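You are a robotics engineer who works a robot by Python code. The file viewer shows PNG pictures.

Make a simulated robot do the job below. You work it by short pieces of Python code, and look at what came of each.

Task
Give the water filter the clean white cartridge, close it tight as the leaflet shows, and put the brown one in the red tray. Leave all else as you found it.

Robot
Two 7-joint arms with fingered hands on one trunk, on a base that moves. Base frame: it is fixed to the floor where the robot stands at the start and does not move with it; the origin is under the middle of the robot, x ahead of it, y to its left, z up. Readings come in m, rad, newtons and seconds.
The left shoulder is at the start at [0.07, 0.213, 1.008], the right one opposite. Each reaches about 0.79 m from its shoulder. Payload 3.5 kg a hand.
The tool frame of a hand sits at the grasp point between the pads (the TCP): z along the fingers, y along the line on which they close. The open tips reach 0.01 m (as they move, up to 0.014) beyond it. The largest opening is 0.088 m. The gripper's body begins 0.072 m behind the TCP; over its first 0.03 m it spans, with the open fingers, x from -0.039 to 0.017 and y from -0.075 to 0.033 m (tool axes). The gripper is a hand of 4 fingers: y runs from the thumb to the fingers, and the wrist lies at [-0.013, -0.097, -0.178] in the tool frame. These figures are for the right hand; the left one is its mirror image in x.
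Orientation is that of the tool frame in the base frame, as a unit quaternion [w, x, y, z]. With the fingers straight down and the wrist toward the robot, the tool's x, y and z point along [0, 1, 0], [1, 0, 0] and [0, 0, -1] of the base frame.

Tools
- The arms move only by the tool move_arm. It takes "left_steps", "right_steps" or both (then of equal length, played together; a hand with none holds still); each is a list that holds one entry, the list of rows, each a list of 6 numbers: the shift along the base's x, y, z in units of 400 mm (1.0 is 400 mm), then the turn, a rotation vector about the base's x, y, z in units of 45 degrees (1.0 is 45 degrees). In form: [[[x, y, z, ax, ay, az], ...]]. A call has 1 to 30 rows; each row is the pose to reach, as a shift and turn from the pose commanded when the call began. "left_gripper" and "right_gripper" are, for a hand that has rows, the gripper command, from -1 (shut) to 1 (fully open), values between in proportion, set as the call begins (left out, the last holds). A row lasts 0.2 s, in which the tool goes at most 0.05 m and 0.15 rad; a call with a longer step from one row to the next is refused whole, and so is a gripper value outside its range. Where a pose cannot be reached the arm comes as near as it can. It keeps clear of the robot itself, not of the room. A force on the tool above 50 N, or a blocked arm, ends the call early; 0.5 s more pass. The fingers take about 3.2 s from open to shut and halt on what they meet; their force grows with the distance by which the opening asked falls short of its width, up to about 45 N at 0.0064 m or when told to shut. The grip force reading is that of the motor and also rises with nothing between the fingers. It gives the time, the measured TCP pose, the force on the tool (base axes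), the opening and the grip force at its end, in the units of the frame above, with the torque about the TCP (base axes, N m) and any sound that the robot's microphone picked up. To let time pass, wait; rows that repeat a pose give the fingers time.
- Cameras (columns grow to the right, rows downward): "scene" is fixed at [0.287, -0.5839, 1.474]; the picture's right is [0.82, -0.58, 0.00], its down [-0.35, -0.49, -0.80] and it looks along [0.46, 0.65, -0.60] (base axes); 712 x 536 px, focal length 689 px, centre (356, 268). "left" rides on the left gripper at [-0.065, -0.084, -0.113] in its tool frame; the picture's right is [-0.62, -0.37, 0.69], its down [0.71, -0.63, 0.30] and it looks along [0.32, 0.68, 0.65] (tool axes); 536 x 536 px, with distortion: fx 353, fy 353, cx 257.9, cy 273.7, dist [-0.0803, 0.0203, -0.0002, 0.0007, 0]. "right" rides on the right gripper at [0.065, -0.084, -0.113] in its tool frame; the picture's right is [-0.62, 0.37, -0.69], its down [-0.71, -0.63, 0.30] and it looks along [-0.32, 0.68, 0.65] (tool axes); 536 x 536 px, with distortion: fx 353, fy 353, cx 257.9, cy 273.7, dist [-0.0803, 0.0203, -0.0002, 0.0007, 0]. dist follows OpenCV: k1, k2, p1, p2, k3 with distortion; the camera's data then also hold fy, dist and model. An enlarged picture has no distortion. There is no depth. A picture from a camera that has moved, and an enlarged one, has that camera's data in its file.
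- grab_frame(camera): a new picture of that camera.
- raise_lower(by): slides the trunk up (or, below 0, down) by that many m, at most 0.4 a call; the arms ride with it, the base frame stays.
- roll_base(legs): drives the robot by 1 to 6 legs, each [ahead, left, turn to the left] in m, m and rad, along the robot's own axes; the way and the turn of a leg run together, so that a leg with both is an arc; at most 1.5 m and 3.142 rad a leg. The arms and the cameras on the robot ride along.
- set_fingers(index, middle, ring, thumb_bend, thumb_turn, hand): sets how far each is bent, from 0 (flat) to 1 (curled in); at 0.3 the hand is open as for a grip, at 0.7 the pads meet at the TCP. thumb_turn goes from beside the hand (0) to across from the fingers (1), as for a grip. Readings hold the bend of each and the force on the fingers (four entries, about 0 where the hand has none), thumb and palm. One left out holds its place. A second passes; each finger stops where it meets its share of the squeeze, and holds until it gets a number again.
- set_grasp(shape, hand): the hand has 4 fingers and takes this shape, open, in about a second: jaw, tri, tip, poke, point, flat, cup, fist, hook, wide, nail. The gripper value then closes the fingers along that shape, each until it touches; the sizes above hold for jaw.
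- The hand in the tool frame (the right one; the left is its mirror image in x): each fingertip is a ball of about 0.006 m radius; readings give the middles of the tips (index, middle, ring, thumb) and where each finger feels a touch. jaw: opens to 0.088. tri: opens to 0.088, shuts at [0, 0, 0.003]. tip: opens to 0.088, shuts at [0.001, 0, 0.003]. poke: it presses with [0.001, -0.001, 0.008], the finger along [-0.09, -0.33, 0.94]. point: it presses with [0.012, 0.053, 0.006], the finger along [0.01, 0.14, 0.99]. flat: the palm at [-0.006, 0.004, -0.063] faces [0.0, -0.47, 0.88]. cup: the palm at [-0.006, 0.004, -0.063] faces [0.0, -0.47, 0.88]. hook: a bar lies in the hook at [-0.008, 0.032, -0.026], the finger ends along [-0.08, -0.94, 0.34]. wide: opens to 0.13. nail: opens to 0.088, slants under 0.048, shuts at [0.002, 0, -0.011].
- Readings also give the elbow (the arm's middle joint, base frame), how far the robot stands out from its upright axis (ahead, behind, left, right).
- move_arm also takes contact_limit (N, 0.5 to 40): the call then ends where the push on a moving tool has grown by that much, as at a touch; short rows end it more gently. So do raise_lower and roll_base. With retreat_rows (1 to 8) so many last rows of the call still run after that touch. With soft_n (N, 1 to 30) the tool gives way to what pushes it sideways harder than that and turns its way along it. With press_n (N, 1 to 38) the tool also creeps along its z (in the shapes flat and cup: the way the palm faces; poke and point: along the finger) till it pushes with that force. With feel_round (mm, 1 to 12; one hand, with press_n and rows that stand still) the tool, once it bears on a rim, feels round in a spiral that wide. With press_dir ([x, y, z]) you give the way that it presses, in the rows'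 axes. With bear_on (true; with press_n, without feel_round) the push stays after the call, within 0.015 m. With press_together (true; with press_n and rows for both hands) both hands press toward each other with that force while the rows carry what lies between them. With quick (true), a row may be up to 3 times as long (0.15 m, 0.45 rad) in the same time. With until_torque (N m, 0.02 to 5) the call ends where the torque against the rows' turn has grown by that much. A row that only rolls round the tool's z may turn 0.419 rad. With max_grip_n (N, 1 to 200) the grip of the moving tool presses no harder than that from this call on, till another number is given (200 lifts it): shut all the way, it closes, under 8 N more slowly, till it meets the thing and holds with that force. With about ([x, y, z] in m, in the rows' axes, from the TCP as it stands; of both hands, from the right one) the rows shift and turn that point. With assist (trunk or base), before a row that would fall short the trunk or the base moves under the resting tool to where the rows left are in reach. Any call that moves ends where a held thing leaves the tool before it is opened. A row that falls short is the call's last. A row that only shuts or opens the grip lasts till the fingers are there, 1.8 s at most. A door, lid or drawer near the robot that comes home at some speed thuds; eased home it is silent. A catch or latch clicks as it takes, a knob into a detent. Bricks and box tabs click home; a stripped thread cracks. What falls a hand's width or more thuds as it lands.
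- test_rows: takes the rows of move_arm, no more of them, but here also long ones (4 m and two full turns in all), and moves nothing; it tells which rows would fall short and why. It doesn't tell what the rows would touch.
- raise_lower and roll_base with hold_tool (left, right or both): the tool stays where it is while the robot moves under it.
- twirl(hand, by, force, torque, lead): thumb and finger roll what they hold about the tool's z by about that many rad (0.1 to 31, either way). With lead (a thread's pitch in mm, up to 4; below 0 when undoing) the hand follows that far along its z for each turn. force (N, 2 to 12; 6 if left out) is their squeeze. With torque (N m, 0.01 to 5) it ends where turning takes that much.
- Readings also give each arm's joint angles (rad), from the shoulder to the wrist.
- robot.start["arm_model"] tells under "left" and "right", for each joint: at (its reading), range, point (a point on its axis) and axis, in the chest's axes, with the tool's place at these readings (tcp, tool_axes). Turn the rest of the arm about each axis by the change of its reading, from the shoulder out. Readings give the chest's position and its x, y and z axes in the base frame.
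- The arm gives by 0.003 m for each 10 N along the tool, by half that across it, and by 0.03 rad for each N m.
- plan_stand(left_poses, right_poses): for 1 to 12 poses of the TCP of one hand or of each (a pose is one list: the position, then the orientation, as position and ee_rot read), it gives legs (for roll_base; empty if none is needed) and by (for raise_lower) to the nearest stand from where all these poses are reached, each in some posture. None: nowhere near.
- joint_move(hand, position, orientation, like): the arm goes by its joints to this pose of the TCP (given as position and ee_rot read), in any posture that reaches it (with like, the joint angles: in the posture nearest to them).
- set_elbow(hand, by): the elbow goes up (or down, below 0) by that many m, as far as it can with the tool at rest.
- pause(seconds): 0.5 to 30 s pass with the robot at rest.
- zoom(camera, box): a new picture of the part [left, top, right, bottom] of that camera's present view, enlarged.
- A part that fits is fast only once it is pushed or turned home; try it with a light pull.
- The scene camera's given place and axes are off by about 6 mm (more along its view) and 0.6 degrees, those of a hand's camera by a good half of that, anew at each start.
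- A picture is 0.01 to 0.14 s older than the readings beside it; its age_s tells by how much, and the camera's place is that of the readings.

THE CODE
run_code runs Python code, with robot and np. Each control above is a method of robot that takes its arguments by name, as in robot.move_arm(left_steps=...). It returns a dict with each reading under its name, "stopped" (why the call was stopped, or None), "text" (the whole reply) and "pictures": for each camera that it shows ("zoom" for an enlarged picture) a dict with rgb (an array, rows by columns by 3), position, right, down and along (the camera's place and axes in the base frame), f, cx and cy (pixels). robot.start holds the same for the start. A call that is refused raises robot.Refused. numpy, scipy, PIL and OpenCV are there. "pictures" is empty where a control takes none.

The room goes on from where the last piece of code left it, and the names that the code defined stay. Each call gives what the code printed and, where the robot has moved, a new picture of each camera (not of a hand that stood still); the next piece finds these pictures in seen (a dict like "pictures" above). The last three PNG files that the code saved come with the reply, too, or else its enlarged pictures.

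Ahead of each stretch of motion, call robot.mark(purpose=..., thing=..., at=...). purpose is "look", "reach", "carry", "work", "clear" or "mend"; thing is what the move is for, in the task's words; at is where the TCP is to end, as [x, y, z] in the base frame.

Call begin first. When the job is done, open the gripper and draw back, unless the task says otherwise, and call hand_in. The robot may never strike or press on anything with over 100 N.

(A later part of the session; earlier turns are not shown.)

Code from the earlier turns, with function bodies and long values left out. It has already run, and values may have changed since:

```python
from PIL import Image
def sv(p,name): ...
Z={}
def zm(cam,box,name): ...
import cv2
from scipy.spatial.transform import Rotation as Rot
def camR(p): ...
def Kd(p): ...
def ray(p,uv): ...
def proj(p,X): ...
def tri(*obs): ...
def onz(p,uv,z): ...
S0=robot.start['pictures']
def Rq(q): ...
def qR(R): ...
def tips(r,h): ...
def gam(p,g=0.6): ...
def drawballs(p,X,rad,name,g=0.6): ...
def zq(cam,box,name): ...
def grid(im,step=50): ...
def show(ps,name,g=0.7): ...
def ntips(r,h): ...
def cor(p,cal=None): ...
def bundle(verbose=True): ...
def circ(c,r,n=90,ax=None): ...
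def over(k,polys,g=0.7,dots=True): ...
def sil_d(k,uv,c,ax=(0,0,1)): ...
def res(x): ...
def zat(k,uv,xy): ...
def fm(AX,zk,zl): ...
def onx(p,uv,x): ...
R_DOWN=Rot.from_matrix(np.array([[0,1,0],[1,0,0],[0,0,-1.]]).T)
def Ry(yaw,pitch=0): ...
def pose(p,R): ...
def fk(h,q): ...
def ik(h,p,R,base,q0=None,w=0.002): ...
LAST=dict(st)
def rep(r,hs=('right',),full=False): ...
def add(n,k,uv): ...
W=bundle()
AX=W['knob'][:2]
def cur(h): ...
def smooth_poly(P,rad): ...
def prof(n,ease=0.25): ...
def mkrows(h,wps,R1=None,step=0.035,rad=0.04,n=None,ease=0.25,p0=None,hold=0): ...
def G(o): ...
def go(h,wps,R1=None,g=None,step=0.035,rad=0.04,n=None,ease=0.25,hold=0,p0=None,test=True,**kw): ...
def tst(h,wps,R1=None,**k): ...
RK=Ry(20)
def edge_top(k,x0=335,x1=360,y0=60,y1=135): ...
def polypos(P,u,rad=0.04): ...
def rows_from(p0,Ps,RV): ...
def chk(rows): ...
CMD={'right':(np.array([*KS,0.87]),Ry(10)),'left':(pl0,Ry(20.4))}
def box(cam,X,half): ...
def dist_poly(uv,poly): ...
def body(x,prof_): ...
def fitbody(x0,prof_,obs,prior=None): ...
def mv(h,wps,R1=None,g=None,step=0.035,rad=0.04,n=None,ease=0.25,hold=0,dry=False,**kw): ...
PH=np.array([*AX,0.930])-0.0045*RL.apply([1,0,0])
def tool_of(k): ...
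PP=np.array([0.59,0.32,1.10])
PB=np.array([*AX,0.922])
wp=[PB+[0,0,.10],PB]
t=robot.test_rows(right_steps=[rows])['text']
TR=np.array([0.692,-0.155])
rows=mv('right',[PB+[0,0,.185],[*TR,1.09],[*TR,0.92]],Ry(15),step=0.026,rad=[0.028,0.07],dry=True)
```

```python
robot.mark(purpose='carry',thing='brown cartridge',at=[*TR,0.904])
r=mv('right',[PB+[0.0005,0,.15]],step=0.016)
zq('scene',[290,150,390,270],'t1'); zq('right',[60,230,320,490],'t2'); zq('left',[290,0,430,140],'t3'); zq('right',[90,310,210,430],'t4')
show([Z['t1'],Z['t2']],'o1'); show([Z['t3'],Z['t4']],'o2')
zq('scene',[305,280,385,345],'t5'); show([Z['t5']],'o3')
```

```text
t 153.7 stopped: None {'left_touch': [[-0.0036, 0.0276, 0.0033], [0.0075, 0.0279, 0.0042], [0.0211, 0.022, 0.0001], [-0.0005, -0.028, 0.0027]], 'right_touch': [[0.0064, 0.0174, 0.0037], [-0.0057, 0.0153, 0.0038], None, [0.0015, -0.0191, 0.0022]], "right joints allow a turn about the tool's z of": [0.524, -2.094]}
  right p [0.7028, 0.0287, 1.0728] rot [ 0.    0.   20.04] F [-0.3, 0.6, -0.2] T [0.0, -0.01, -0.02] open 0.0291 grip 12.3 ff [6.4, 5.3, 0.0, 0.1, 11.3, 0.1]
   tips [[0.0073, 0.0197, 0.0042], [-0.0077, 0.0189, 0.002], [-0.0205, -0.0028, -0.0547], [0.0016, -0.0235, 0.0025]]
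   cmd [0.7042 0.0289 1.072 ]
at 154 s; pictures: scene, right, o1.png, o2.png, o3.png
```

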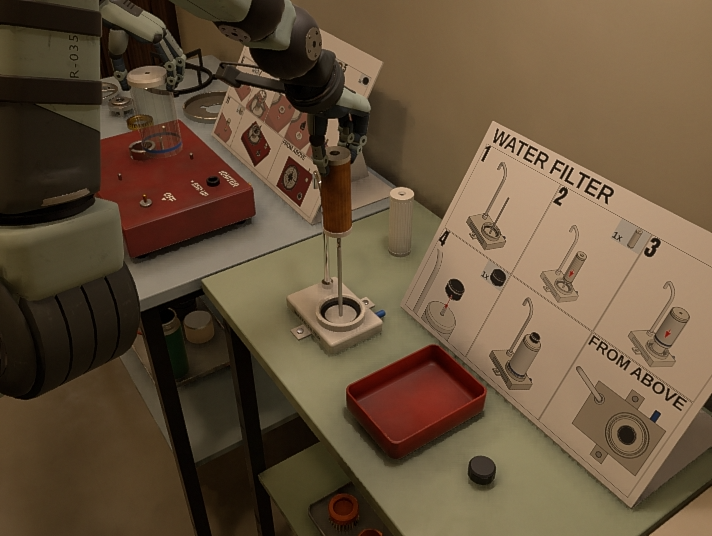

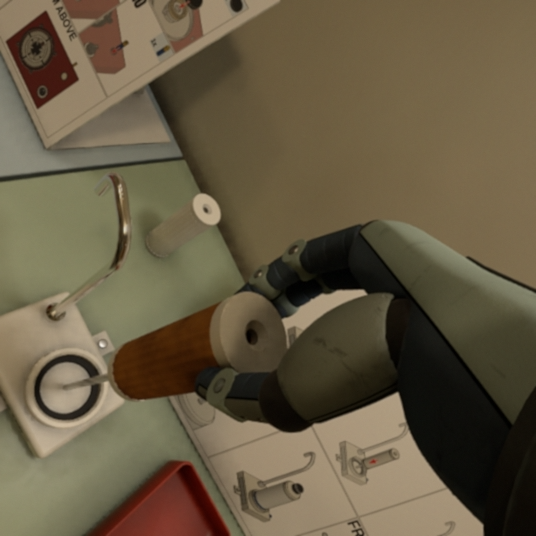

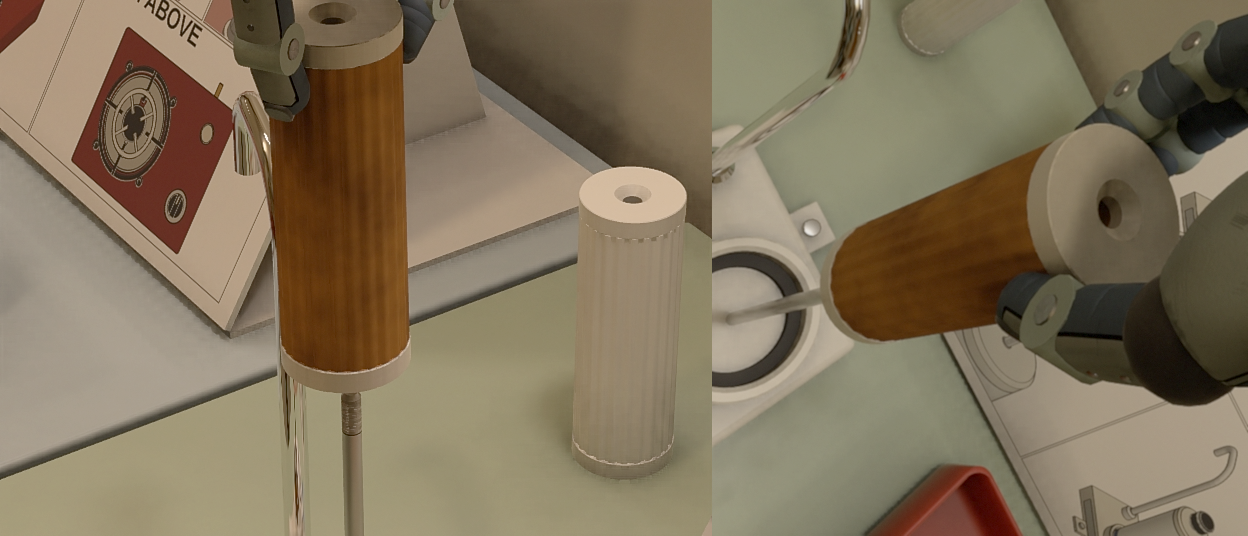

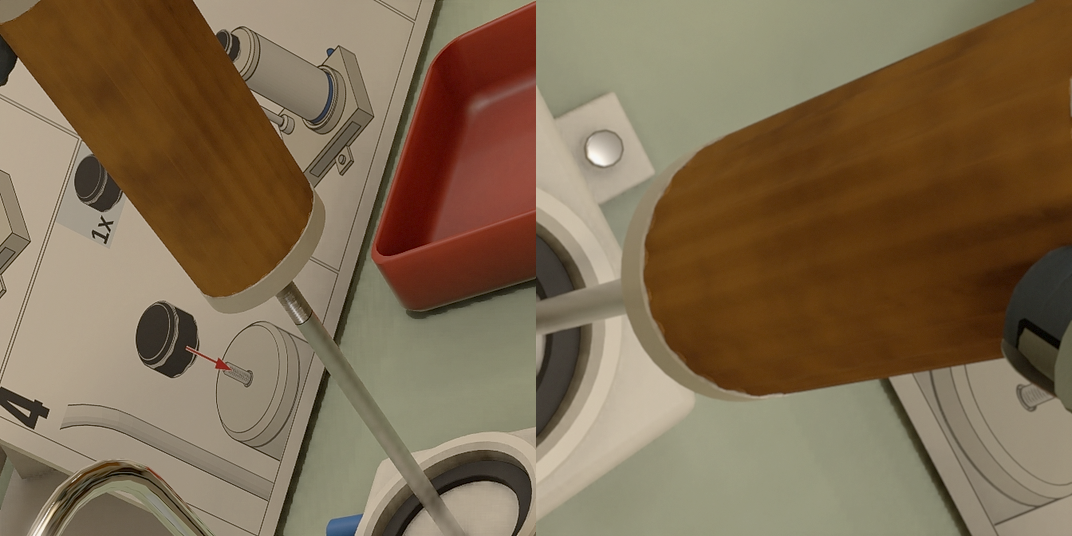

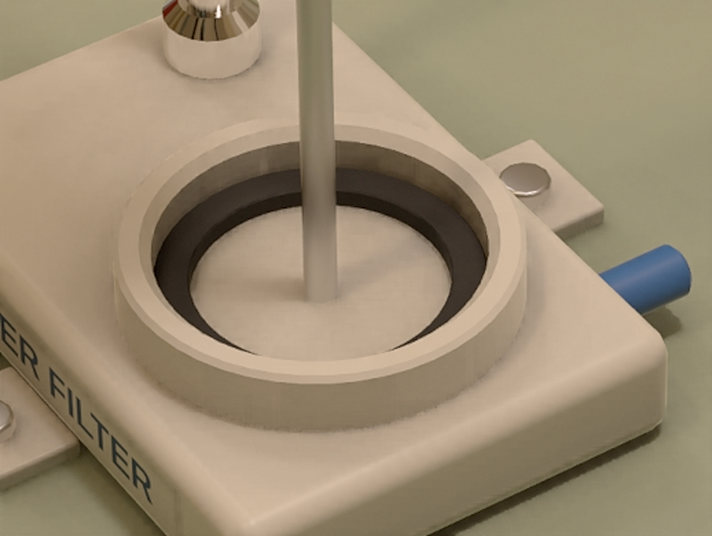

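```python
CP=[(0,0.019),(0.006,0.019),(0.106,0.019),(0.112,0.019),(0,0.0065)]
obs=[('t1',3,[(349,393),(311,387),(385,384)]),('t1','sil',[(281,352),(411,352),(403,20)]),('t1',0,[(335,45),(380,34)]),
     ('t3',3,[(228,313),(270,299),(305,264),(325,215)]),('t4',3,[(85,270),(105,342),(150,388),(200,401),(105,195)])]
xb=fitbody(np.r_[AX,1.083,0,0],CP,obs); print('bottom',xb[2]-0.112)
show([over('t1',body(xb,CP)),over('t3',body(xb,CP))],'o1')
if xb[2]-0.112>0.965:
    wp=[[0.704,0.022,1.088],[*TR,1.075],[*TR,0.914]]
    r=mv('right',wp,Ry(15),step=0.028,rad=[0.015,0.08])
    r=mv('right',[[*TR,0.896]],step=0.002,ease=0,contact_limit=2.5)
    zq('scene',[340,290,500,460],'u1'); show([Z['u1']],'o2')
```

```text
fit [0.7009 0.0293 1.0852] tilt deg [-0.0355  0.0548] rms 2.85
bottom 0.9731702670189343
t 157.3 stopped: None {'left_touch': [[-0.0051, 0.0257, 0.0043], [0.0076, 0.0288, 0.0042], [0.0215, 0.0228, -0.0004], [0.0001, -0.0277, 0.0027]], 'right_touch': [[0.0072, 0.017, 0.0048], [-0.0061, 0.0164, 0.0028], None, [0.0005, -0.0194, 0.0015]], "right joints allow a turn about the tool's z of": [0.524, -3.665]}
  right p [0.6926, -0.1568, 0.9139] rot [ 0.24 -0.08 15.37] F [0.2, 0.0, -0.9] T [-0.02, 0.0, 0.03] open 0.0289 grip 11.9 ff [6.4, 5.3, 0.0, 0.0, 11.2, 0.1]
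   tips [[0.0073, 0.0197, 0.0042], [-0.0077, 0.0189, 0.002], [-0.0205, -0.0028, -0.0547], [0.0011, -0.0233, 0.0022]]
   cmd [ 0.692 -0.155  0.914]
t 159.2 stopped: stopped in row 7 (right hand): the force on the tool changed by as much as was asked; the commanded pose now lies on the row's line, as far along as the tool got {'left_touch': [[-0.0048, 0.0261, 0.004], [0.0079, 0.0282, 0.0049], [0.0215, 0.0226, -0.0003], [0.0005, -0.0289, 0.0031]], 'right_touch': [[0.0066, 0.0166, 0.0036], [-0.0063, 0.0155, 0.0022], None, [0.0, -0.0194, 0.002]], "right joints allow a turn about the tool's z of": [0.698, -3.665], 'stopped in row 7 (right hand)': "the force on the tool changed by as much as was asked; the commanded pose now lies on the row's line, as far along as the tool got"}
  right p [0.6902, -0.1551, 0.9051] rot [ 0.24 -0.08 15.37] F [-0.1, 0.1, 0.6] T [-0.01, 0.03, 0.0] open 0.0288 grip 12.0 ff [6.3, 5.7, 0.0, 0.1, 11.6, 0.0]
   tips [[0.0073, 0.0197, 0.0042], [-0.0077, 0.0199, 0.0034], [-0.0205, -0.0028, -0.0547], [0.0001, -0.0234, 0.0013]]
   cmd [ 0.692  -0.155   0.9051]
at 159 s; pictures: scene, right, o1.png, o2.png
```

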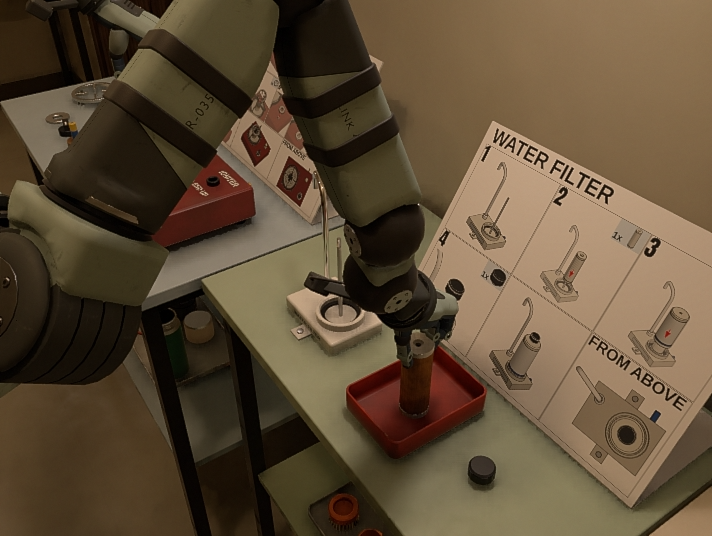

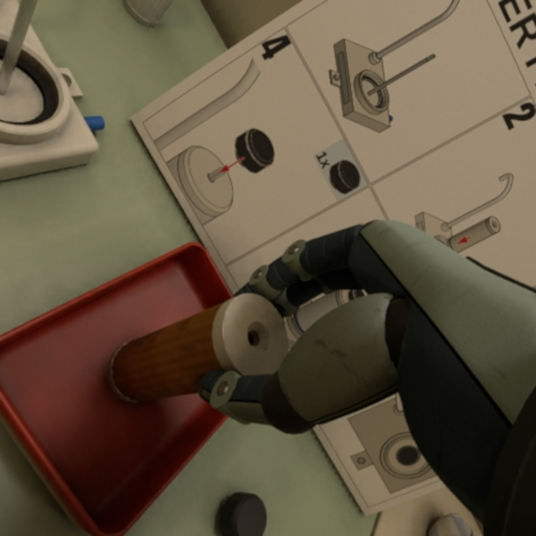

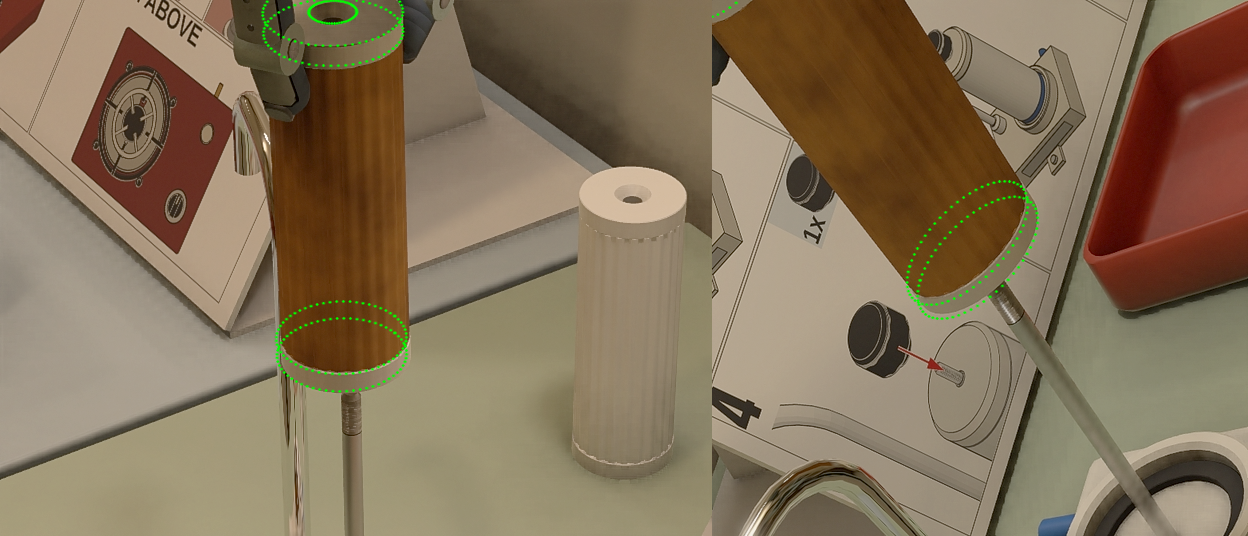

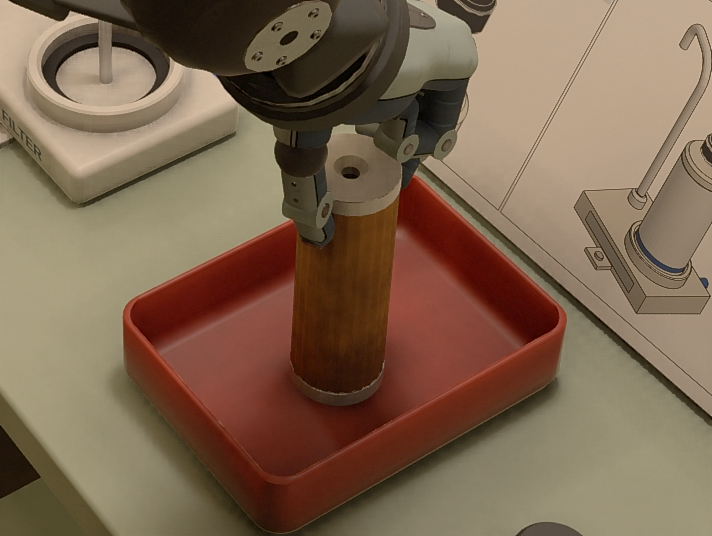

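```python
WX=W['wtop'][:2]; RW=Ry(5); PWh=np.array([*WX,0.900])
CMD['right']=(np.array([0.6915,-0.1556,0.9051]),cur('right')[1])
wp=[[*TR,1.03],[0.78,0.04,1.055],[*WX,1.03],[*WX,0.935]]
rows=mv('right',wp,RW,step=0.034,rad=[0.07,0.06,0.06],dry='rows'); chk(rows)
t=robot.test_rows(right_steps=[rows+[[rows[-1][0],rows[-1][1],rows[-1][2]-0.035/0.4]+rows[-1][3:]]])['text']; print(t)
if t.startswith('every row'):
    robot.mark(purpose='clear',thing='brown cartridge',at=[*TR,0.96])
    r=mv('right',[CMD['right'][0]],g=G(0.066),n=1)
    robot.mark(purpose='reach',thing='white cartridge',at=PWh.tolist())
    r=mv('right',wp,RW,step=0.034,rad=[0.07,0.06,0.06]); print(r['right_joint angles'])
    zq('scene',[340,140,460,270],'v1'); zq('right',[90,250,310,470],'v2'); zq('left',[200,110,340,250],'v3')
    MW=[circ([*WX,z],0.019) for z in (0.912,0.800)]+[[t_] for t_ in tips(LAST,'right')[[0,1,3]]]
    print(tool_of('v2')[0])
    show([over('v1',MW),over('v2',MW)],'o1'); show([over('v3',MW)],'o2')
```

```text
n 21 max step 0.033769089898450955 max turn 0.01144595340498862
every row is in reach
right fingertips at the last pose, as now bent (base frame): [[0.909, 0.136, 0.897], [0.91, 0.122, 0.898], [0.889, 0.107, 0.956], [0.867, 0.126, 0.899]]
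t 160.8 stopped: None {'left_mean force': [0.19, -0.29, -0.93], 'left_touch': [[-0.0052, 0.0263, 0.0042], [0.0094, 0.0272, 0.0032], [0.0216, 0.0232, -0.0004], [0.0003, -0.0289, 0.0015]], 'right_mean force': [0.06, 0.05, 0.22], "right joints allow a turn about the tool's z of": [0.698, -3.665]}
  right p [0.6915, -0.1542, 0.9044] rot [ 0.24 -0.08 15.37] F [-0.5, 0.7, -0.8] T [-0.01, -0.03, 0.01] open 0.067 grip 0.0 ff [0.0, 0.0, 0.1, 0.0, 0.1, 0.1]
   tips [[0.0068, 0.0388, 0.0034], [-0.0068, 0.0374, 0.0034], [-0.0208, -0.0053, -0.0482], [-0.0004, -0.0402, 0.0032]]
   cmd [ 0.6915 -0.1556  0.9051]
t 165.6 stopped: None {'left_touch': [[-0.0046, 0.0263, 0.0029], [0.0081, 0.0267, 0.0032], [0.0204, 0.0237, 0.0003], [-0.0005, -0.029, 0.0015]], "right joints allow a turn about the tool's z of": [0.524, -1.047]}
  right p [0.8893, 0.1276, 0.9364] rot [-0.24  0.24  5.11] F [0.5, 0.3, -0.6] T [0.0, -0.01, 0.05] open 0.067 grip 0.0 ff [0.0, 0.0, 0.1, 0.0, 0.0, 0.1]
   tips [[0.0068, 0.0388, 0.0034], [-0.0068, 0.0374, 0.0034], [-0.0208, -0.0053, -0.0482], [-0.0004, -0.0402, 0.0032]]
   cmd [0.8905 0.1269 0.935 ]
[1.988, -0.241, -0.045, 0.998, 0.178, -0.4, 0.393]
[0.8897 0.1253 0.9361]
at 166 s; pictures: scene, right, o1.png, o2.png
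```

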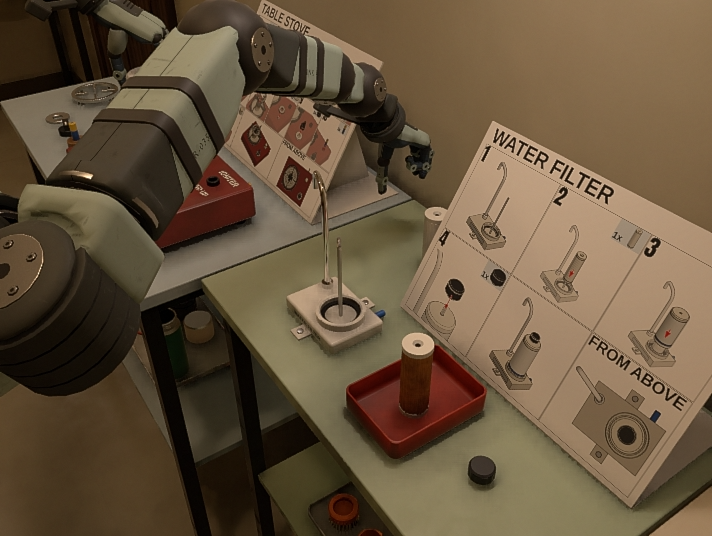

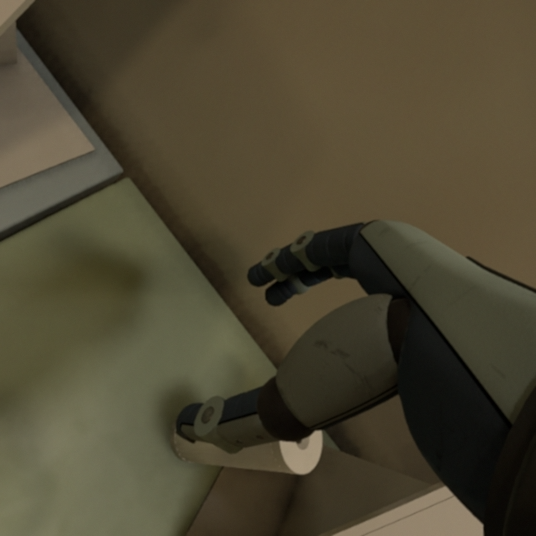

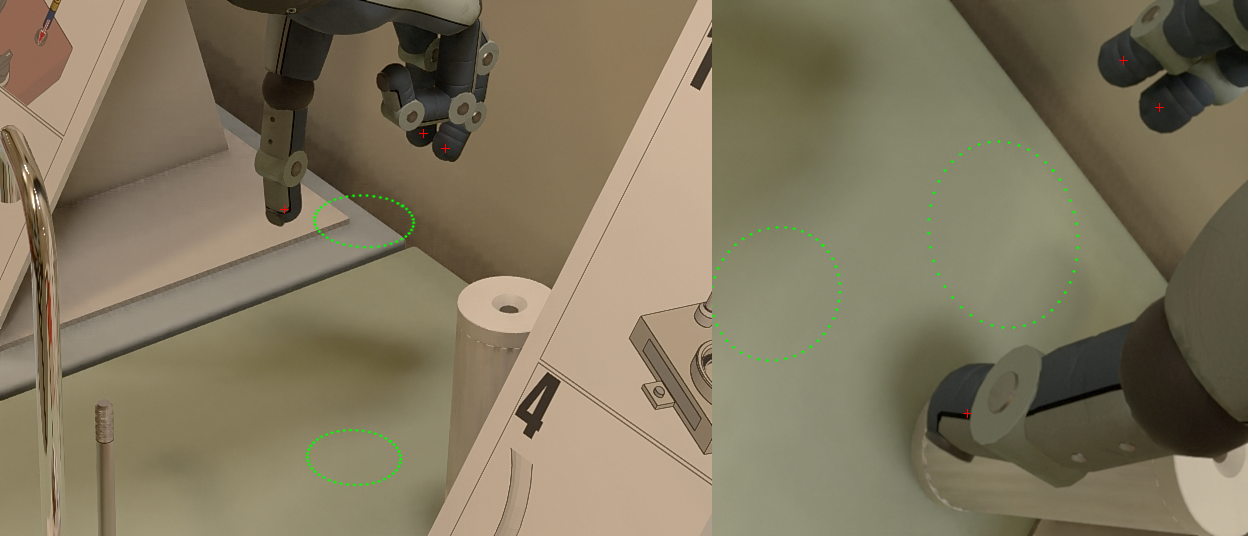

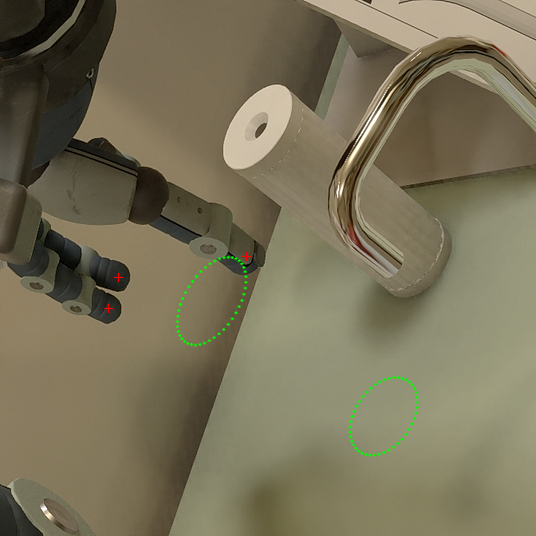

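```python
print(r['text'][-500:])
zq('right',[160,360,336,536],'v4'); zq('left',[150,20,350,220],'v5'); zq('scene',[395,180,475,260],'v6')
X,e=tri((cor('v1'),(509,304)),(cor('v3'),(257,126)),(cor('v2'),(1226-712,456))); print(X,e)
print(onz(cor('v1'),(509,304),0.912),onz(cor('v3'),(257,126),0.912))
LE=np.linspace([0.7995,0.0095,0.808],[0.9485,0.0110,1.065],40)
MW=[circ([*X[:2],z],0.019) for z in (0.912,0.800)]+[LE]
show([over('v4',MW),over('v5',MW)],'o1'); show([over('v6',MW)],'o2')
now=robot.grab_frame(camera='scene')['pictures']['scene']
a=cv2.cvtColor(gam(S0['scene'],.7),cv2.COLOR_RGB2GRAY);b=cv2.cvtColor(gam(now,.7),cv2.COLOR_RGB2GRAY)
Image.fromarray(cv2.resize(np.dstack([a,b,b]),None,fx=1.6,fy=1.6,interpolation=cv2.INTER_CUBIC)).save('o3.png')
```

```text
, 0.0034], [-0.0208, -0.0053, -0.0482], [-0.0004, -0.0402, 0.0032]]
right_joint angles: [1.988, -0.241, -0.045, 0.998, 0.178, -0.4, 0.393]
right_elbow: [0.5559, -0.0055, 1.2511]
right joints allow a turn about the tool's z of: [0.524, -1.047]
trunk travel left (down, up): [-0.726, 0.114]
robot x, y, heading: [0.184, 0.0092, 0.358]
stands out: [0.763, 0.265, 0.449, 0.276]
chest position: [0.1857, 0.0102, 1.1621]
chest axes: [[0.9367, 0.35, -0.0037], [-0.35, 0.9368, -0.001], [0.0031, 0.0022, 1.0]]
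[0.8955 0.0486 0.913 ] [0.0005, 0.0007, 0.0009]
[0.8971 0.0497 0.912 ] [0.8972 0.0484 0.912 ]
at 166 s; pictures: o1.png, o2.png, o3.png
```

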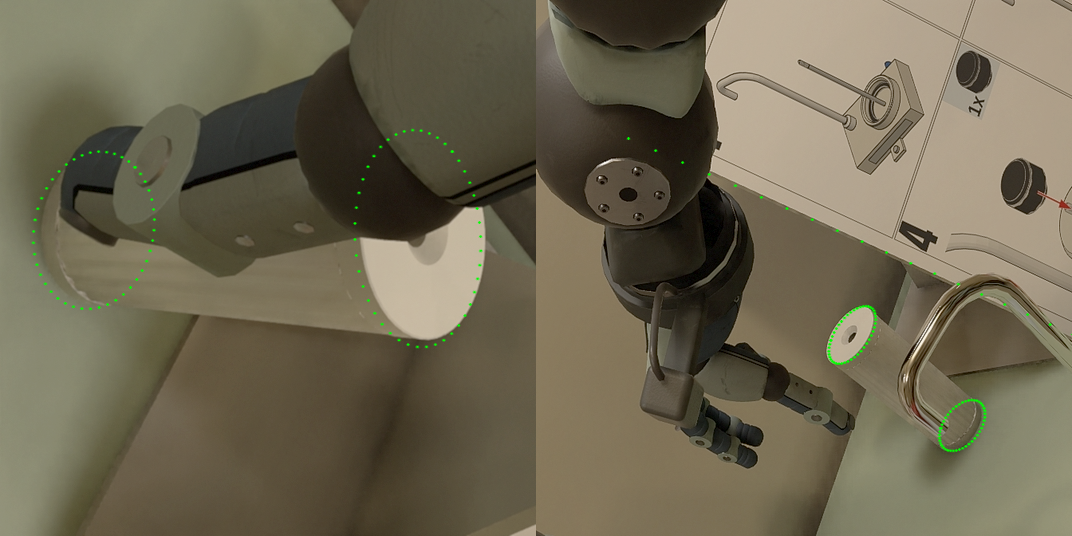

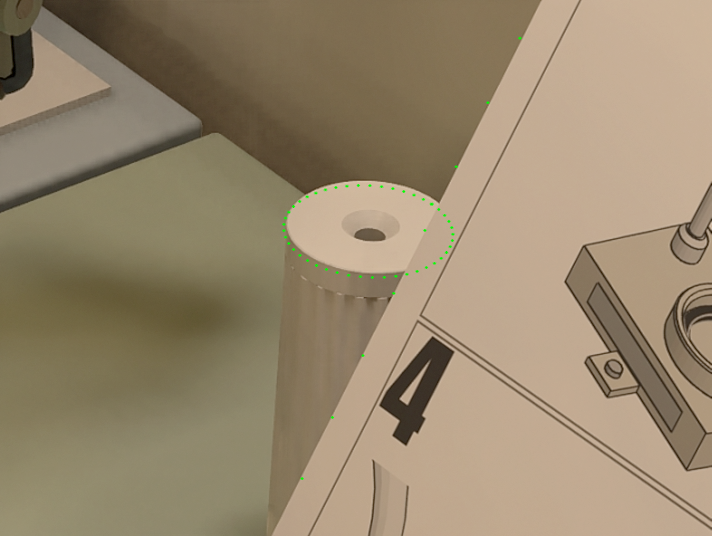

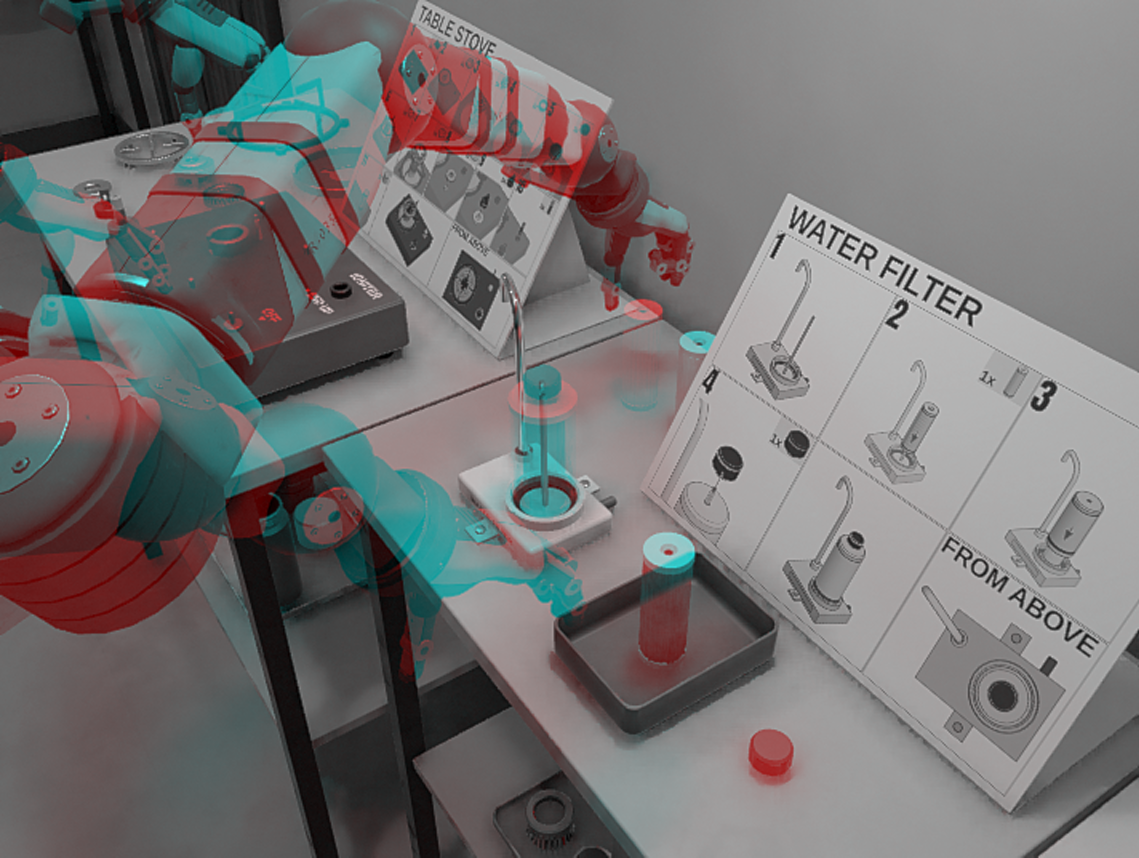

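```python
WX=np.array([0.8965,0.0490])
ROLL=Rot.from_euler('x',-12,degrees=True)
def Rr(yaw): return Rot.from_euler('z',yaw,degrees=True)*ROLL*R_DOWN
RW=Rr(3); PWh=np.array([WX[0]+0.001,WX[1]+0.0006,0.902])
CMD['right']=(np.array([0.8900,0.1268,0.9355]),cur('right')[1])
for pt_ in [(-0.039,-0.005,-0.066),(-0.036,0.025,-0.028),(-0.053,-0.045,-0.11),(0.065,-0.084,-0.113)]: print(PWh+RW.apply(pt_))
mv('right',[PWh+[0,0,0.036],PWh],RW,step=0.016,rad=0.01,dry=True)
robot.mark(purpose='reach',thing='white cartridge',at=PWh.tolist())
r=mv('right',[PWh+[0,0.004,0.038],PWh+[0,0,0.025]],RW,step=0.016,rad=0.012); print(r['right_joint angles'])
zq('scene',[385,160,485,260],'v1'); zq('right',[90,250,310,470],'v2'); zq('left',[180,60,340,220],'v3')
MW=[circ([*WX,z],0.019) for z in (0.912,0.800)]+[[t_] for t_ in tips(LAST,'right')[[0,1,3]]]
print(tool_of('v2')[0])
show([over('v1',MW),over('v2',MW)],'o1'); show([over('v3',MW)],'o2')
```

```text
[0.8938 0.0249 0.9747]
[0.924  0.0216 0.9369]
[0.8541 0.0183 1.0206]
[0.8091 0.1322 0.999 ]
n 10 max step 0.014432406237007213 max turn 0.027448260836380273
every row is in reach
right fingertips at the last pose, as now bent (base frame): [[0.936, 0.058, 0.897], [0.936, 0.045, 0.9], [0.892, 0.039, 0.953], [0.857, 0.048, 0.899]]
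t 167.4 stopped: None {'left_touch': [[-0.0045, 0.0264, 0.0025], [0.008, 0.0263, 0.0032], [0.021, 0.0231, -0.0006], [0.0016, -0.0292, 0.0017]], "right joints allow a turn about the tool's z of": [0.698, -1.222]}
  right p [0.8983, 0.049, 0.9276] rot [-12.1   -0.57   2.84] F [-0.3, 0.3, -0.1] T [-0.04, -0.01, 0.02] open 0.067 grip 0.2 ff [0.0, 0.1, 0.1, 0.0, 0.0, 0.0]
   tips [[0.0068, 0.0388, 0.0034], [-0.0068, 0.0374, 0.0034], [-0.0208, -0.0053, -0.0482], [-0.0004, -0.0402, 0.0032]]
   cmd [0.8975 0.0496 0.927 ]
[1.998, -0.251, -0.159, 1.098, 0.239, -0.391, 0.314]
[0.8974 0.0492 0.9269]
at 167 s; pictures: scene, right, o1.png, o2.png
```

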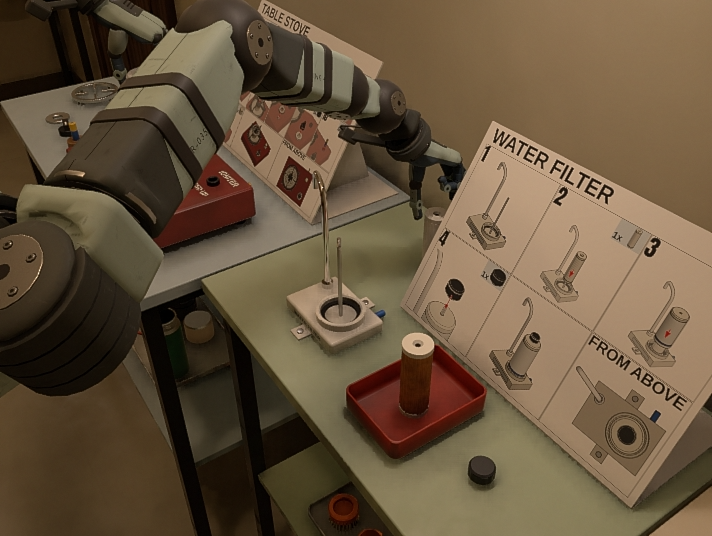

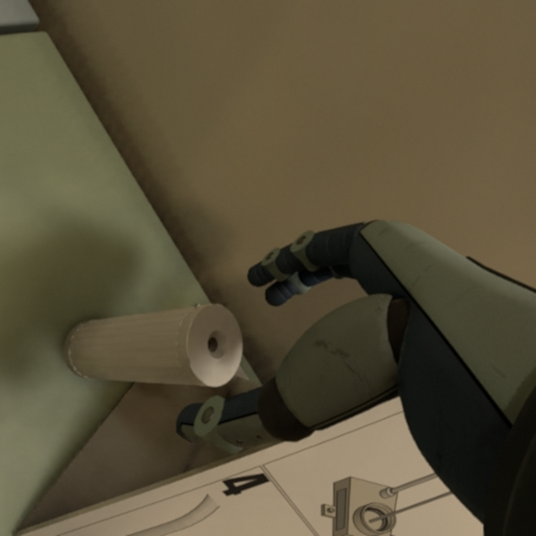

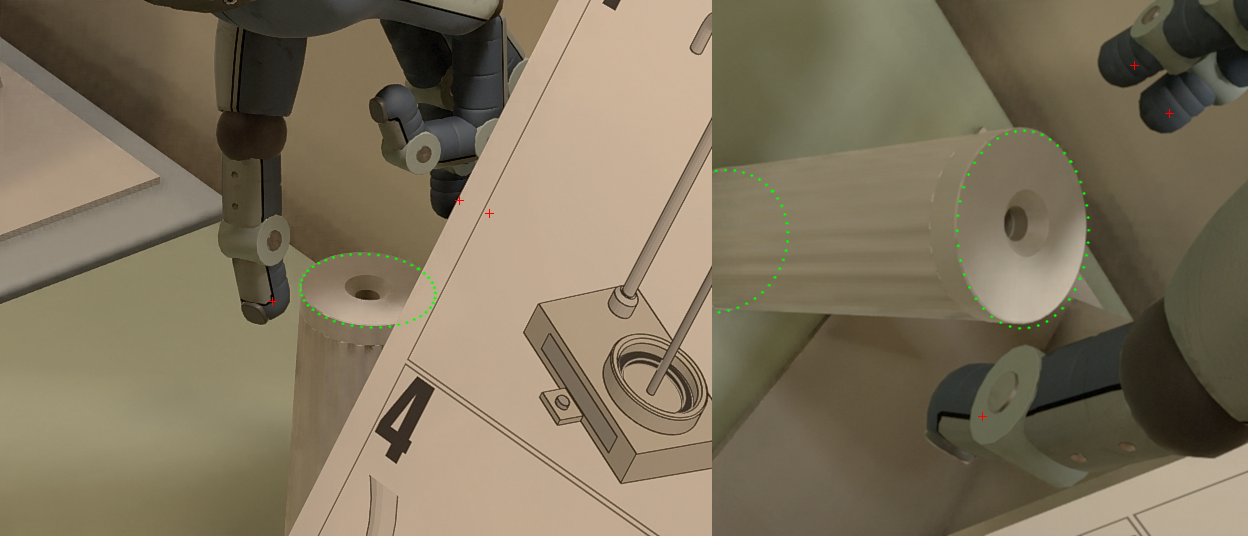

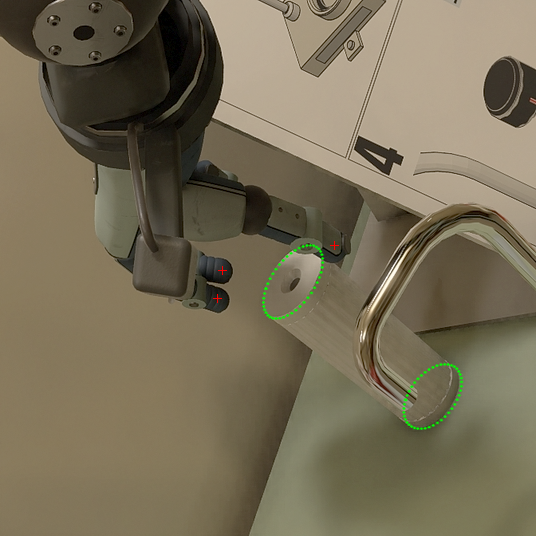

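```python
PWh=np.array([0.8982,0.0501,0.902])
r=mv('right',[PWh],step=0.006,g=G(0.056),contact_limit=4)
if not r['stopped']:
    r=mv('right',[PWh],n=2,g=-1,max_grip_n=12)
zq('scene',[385,160,485,260],'w1'); zq('right',[60,230,320,490],'w2'); zq('left',[180,60,340,220],'w3')
MW=[circ([*WX,z],0.019) for z in (0.912,0.800)]
show([over('w1',MW),over('w2',MW)],'o1'); show([over('w3',MW)],'o2')
```

```text
t 169.0 stopped: None {'left_touch': [[-0.0038, 0.0262, 0.0031], [0.0078, 0.0276, 0.0028], [0.0207, 0.0232, -0.0001], [-0.0016, -0.0291, 0.0017]], "right joints allow a turn about the tool's z of": [0.698, -1.222]}
  right p [0.8993, 0.051, 0.9022] rot [-12.1   -0.57   3.08] F [-0.2, 0.0, -0.9] T [0.01, 0.01, 0.01] open 0.0579 grip 0.2 ff [0.1, 0.0, 0.1, 0.1, 0.1, 0.0]
   tips [[0.0065, 0.0344, 0.0041], [-0.0069, 0.0343, 0.0029], [-0.0208, -0.0053, -0.0482], [-0.0002, -0.0342, 0.0032]]
   cmd [0.8982 0.0501 0.902 ]
t 171.5 stopped: None {'left_mean force': [0.04, -0.13, -0.77], 'left_touch': [[-0.0037, 0.0263, 0.0032], [0.0093, 0.0272, 0.0029], [0.0208, 0.023, -0.0001], [0.0002, -0.0293, 0.0014]], 'right_mean force': [-0.02, 0.15, 0.07], 'right_touch': [[0.0055, 0.0147, 0.0043], [-0.0073, 0.0159, 0.0027], None, [0.0003, -0.0196, 0.0025]], "right joints allow a turn about the tool's z of": [0.698, -1.222]}
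  right p [0.899, 0.0511, 0.9031] rot [-12.02  -0.65   2.92] F [-0.2, -0.6, 0.1] T [0.0, -0.02, -0.03] open 0.0296 grip 8.0 ff [4.3, 3.2, 0.0, 0.0, 7.7, 0.0]
   tips [[0.0065, 0.0178, 0.003], [-0.0068, 0.0202, 0.0036], [-0.0208, -0.0061, -0.0509], [0.0001, -0.0234, 0.0025]]
   cmd [0.8982 0.0501 0.902 ]
at 172 s; pictures: scene, right, o1.png, o2.png
```

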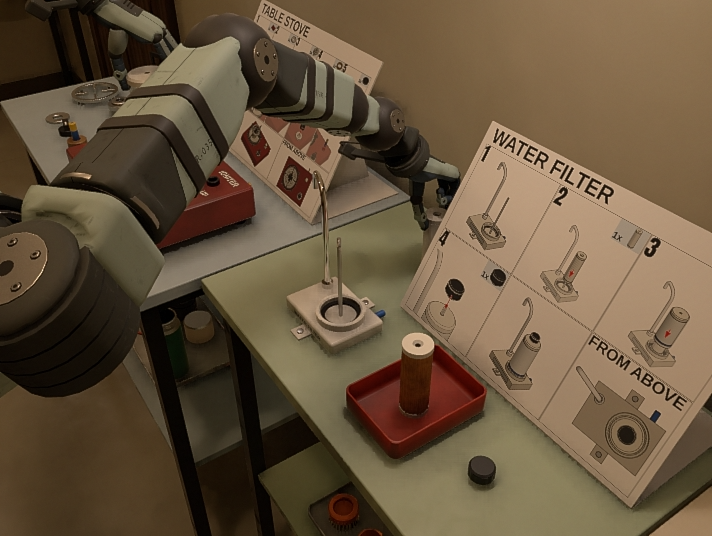

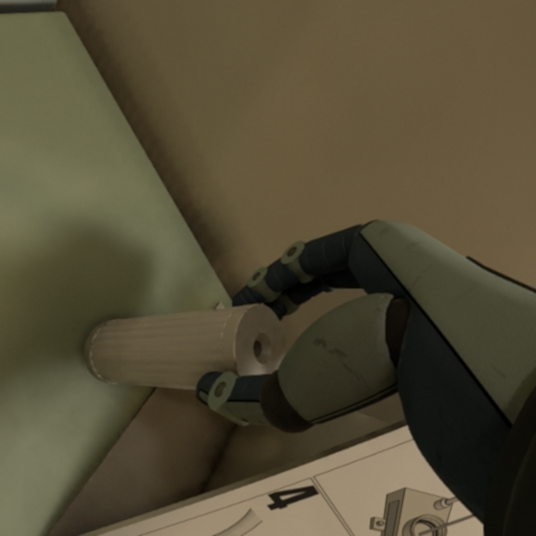

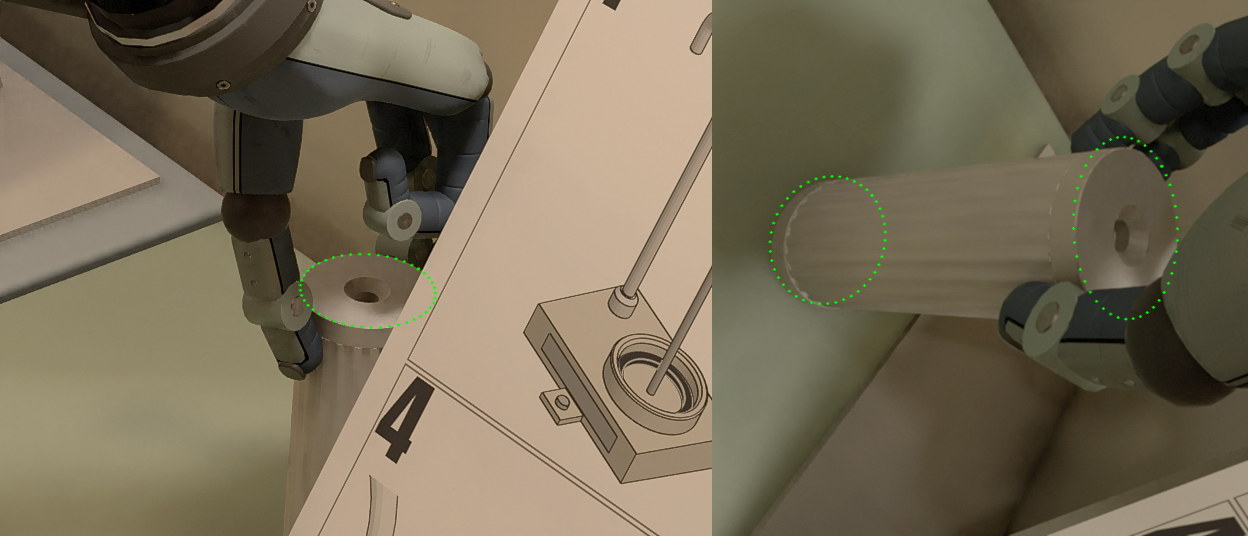

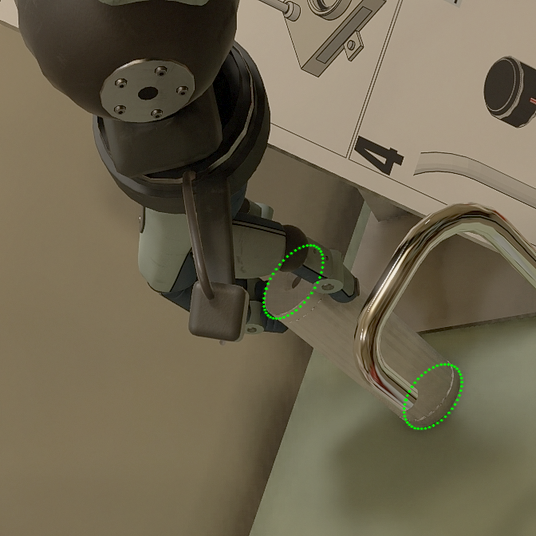

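```python
RI=Rr(10); PI=np.array([AX[0]+0.0015,AX[1]+0.0012,0.924])
wp=[[0.896,0.060,0.98],[0.82,0.05,1.10],[PI[0],PI[1],1.10],[PI[0],PI[1],1.075]]
rows=mv('right',wp,RI,step=0.028,rad=[0.04,0.05,0.02],dry='rows'); chk(rows)
t=robot.test_rows(right_steps=[rows+[[rows[-1][0],rows[-1][1],rows[-1][2]-0.155/0.4]+rows[-1][3:]]])['text']; print(t)
if t.startswith('every row'):
    robot.mark(purpose='carry',thing='white cartridge',at=PI.tolist())
    r=mv('right',wp,RI,step=0.028,rad=[0.04,0.05,0.02]); print(r['right_joint angles'])
    zq('scene',[285,135,395,265],'x1'); zq('right',[60,230,320,490],'x2'); zq('left',[280,0,420,140],'x3'); zq('right',[40,295,160,415],'x4'); zq('scene',[300,195,380,275],'x5'); zq('left',[320,20,410,110],'x6')
    show([Z['x1'],Z['x2']],'o1'); show([Z['x3'],Z['x4']],'o2'); show([Z['x5'],Z['x6']],'o3')
```

```text
n 17 max step 0.02699601677829216 max turn 0.009567633176125164
every row is in reach
right fingertips at the last pose, as now bent (base frame): [[0.722, 0.04, 0.916], [0.726, 0.027, 0.919], [0.701, 0.02, 0.974], [0.682, 0.026, 0.917]]
t 175.4 stopped: None {'left_touch': [[-0.0038, 0.0257, 0.0029], [0.0089, 0.0275, 0.0023], [0.0214, 0.0233, -0.0011], [0.0001, -0.0286, 0.0018]], 'right_touch': [[0.0054, 0.0141, 0.0043], [-0.0075, 0.0151, 0.003], None, [0.0001, -0.0198, 0.0027]], "right joints allow a turn about the tool's z of": [0.524, -4.189]}
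  right p [0.7054, 0.0318, 1.0755] rot [-12.19  -1.46   9.51] F [0.2, -0.4, -1.5] T [0.0, -0.02, 0.0] open 0.0296 grip 8.8 ff [4.2, 3.1, 0.1, 0.0, 7.5, 0.0]
   tips [[0.0065, 0.0178, 0.003], [-0.0068, 0.0202, 0.0036], [-0.0209, -0.0044, -0.0555], [0.0001, -0.0234, 0.0025]]
   cmd [0.7052 0.0301 1.075 ]
[2.84, -0.122, 0.356, 2.023, 0.499, -0.26, 0.232]
at 175 s; pictures: scene, right, o1.png, o2.png, o3.png
```

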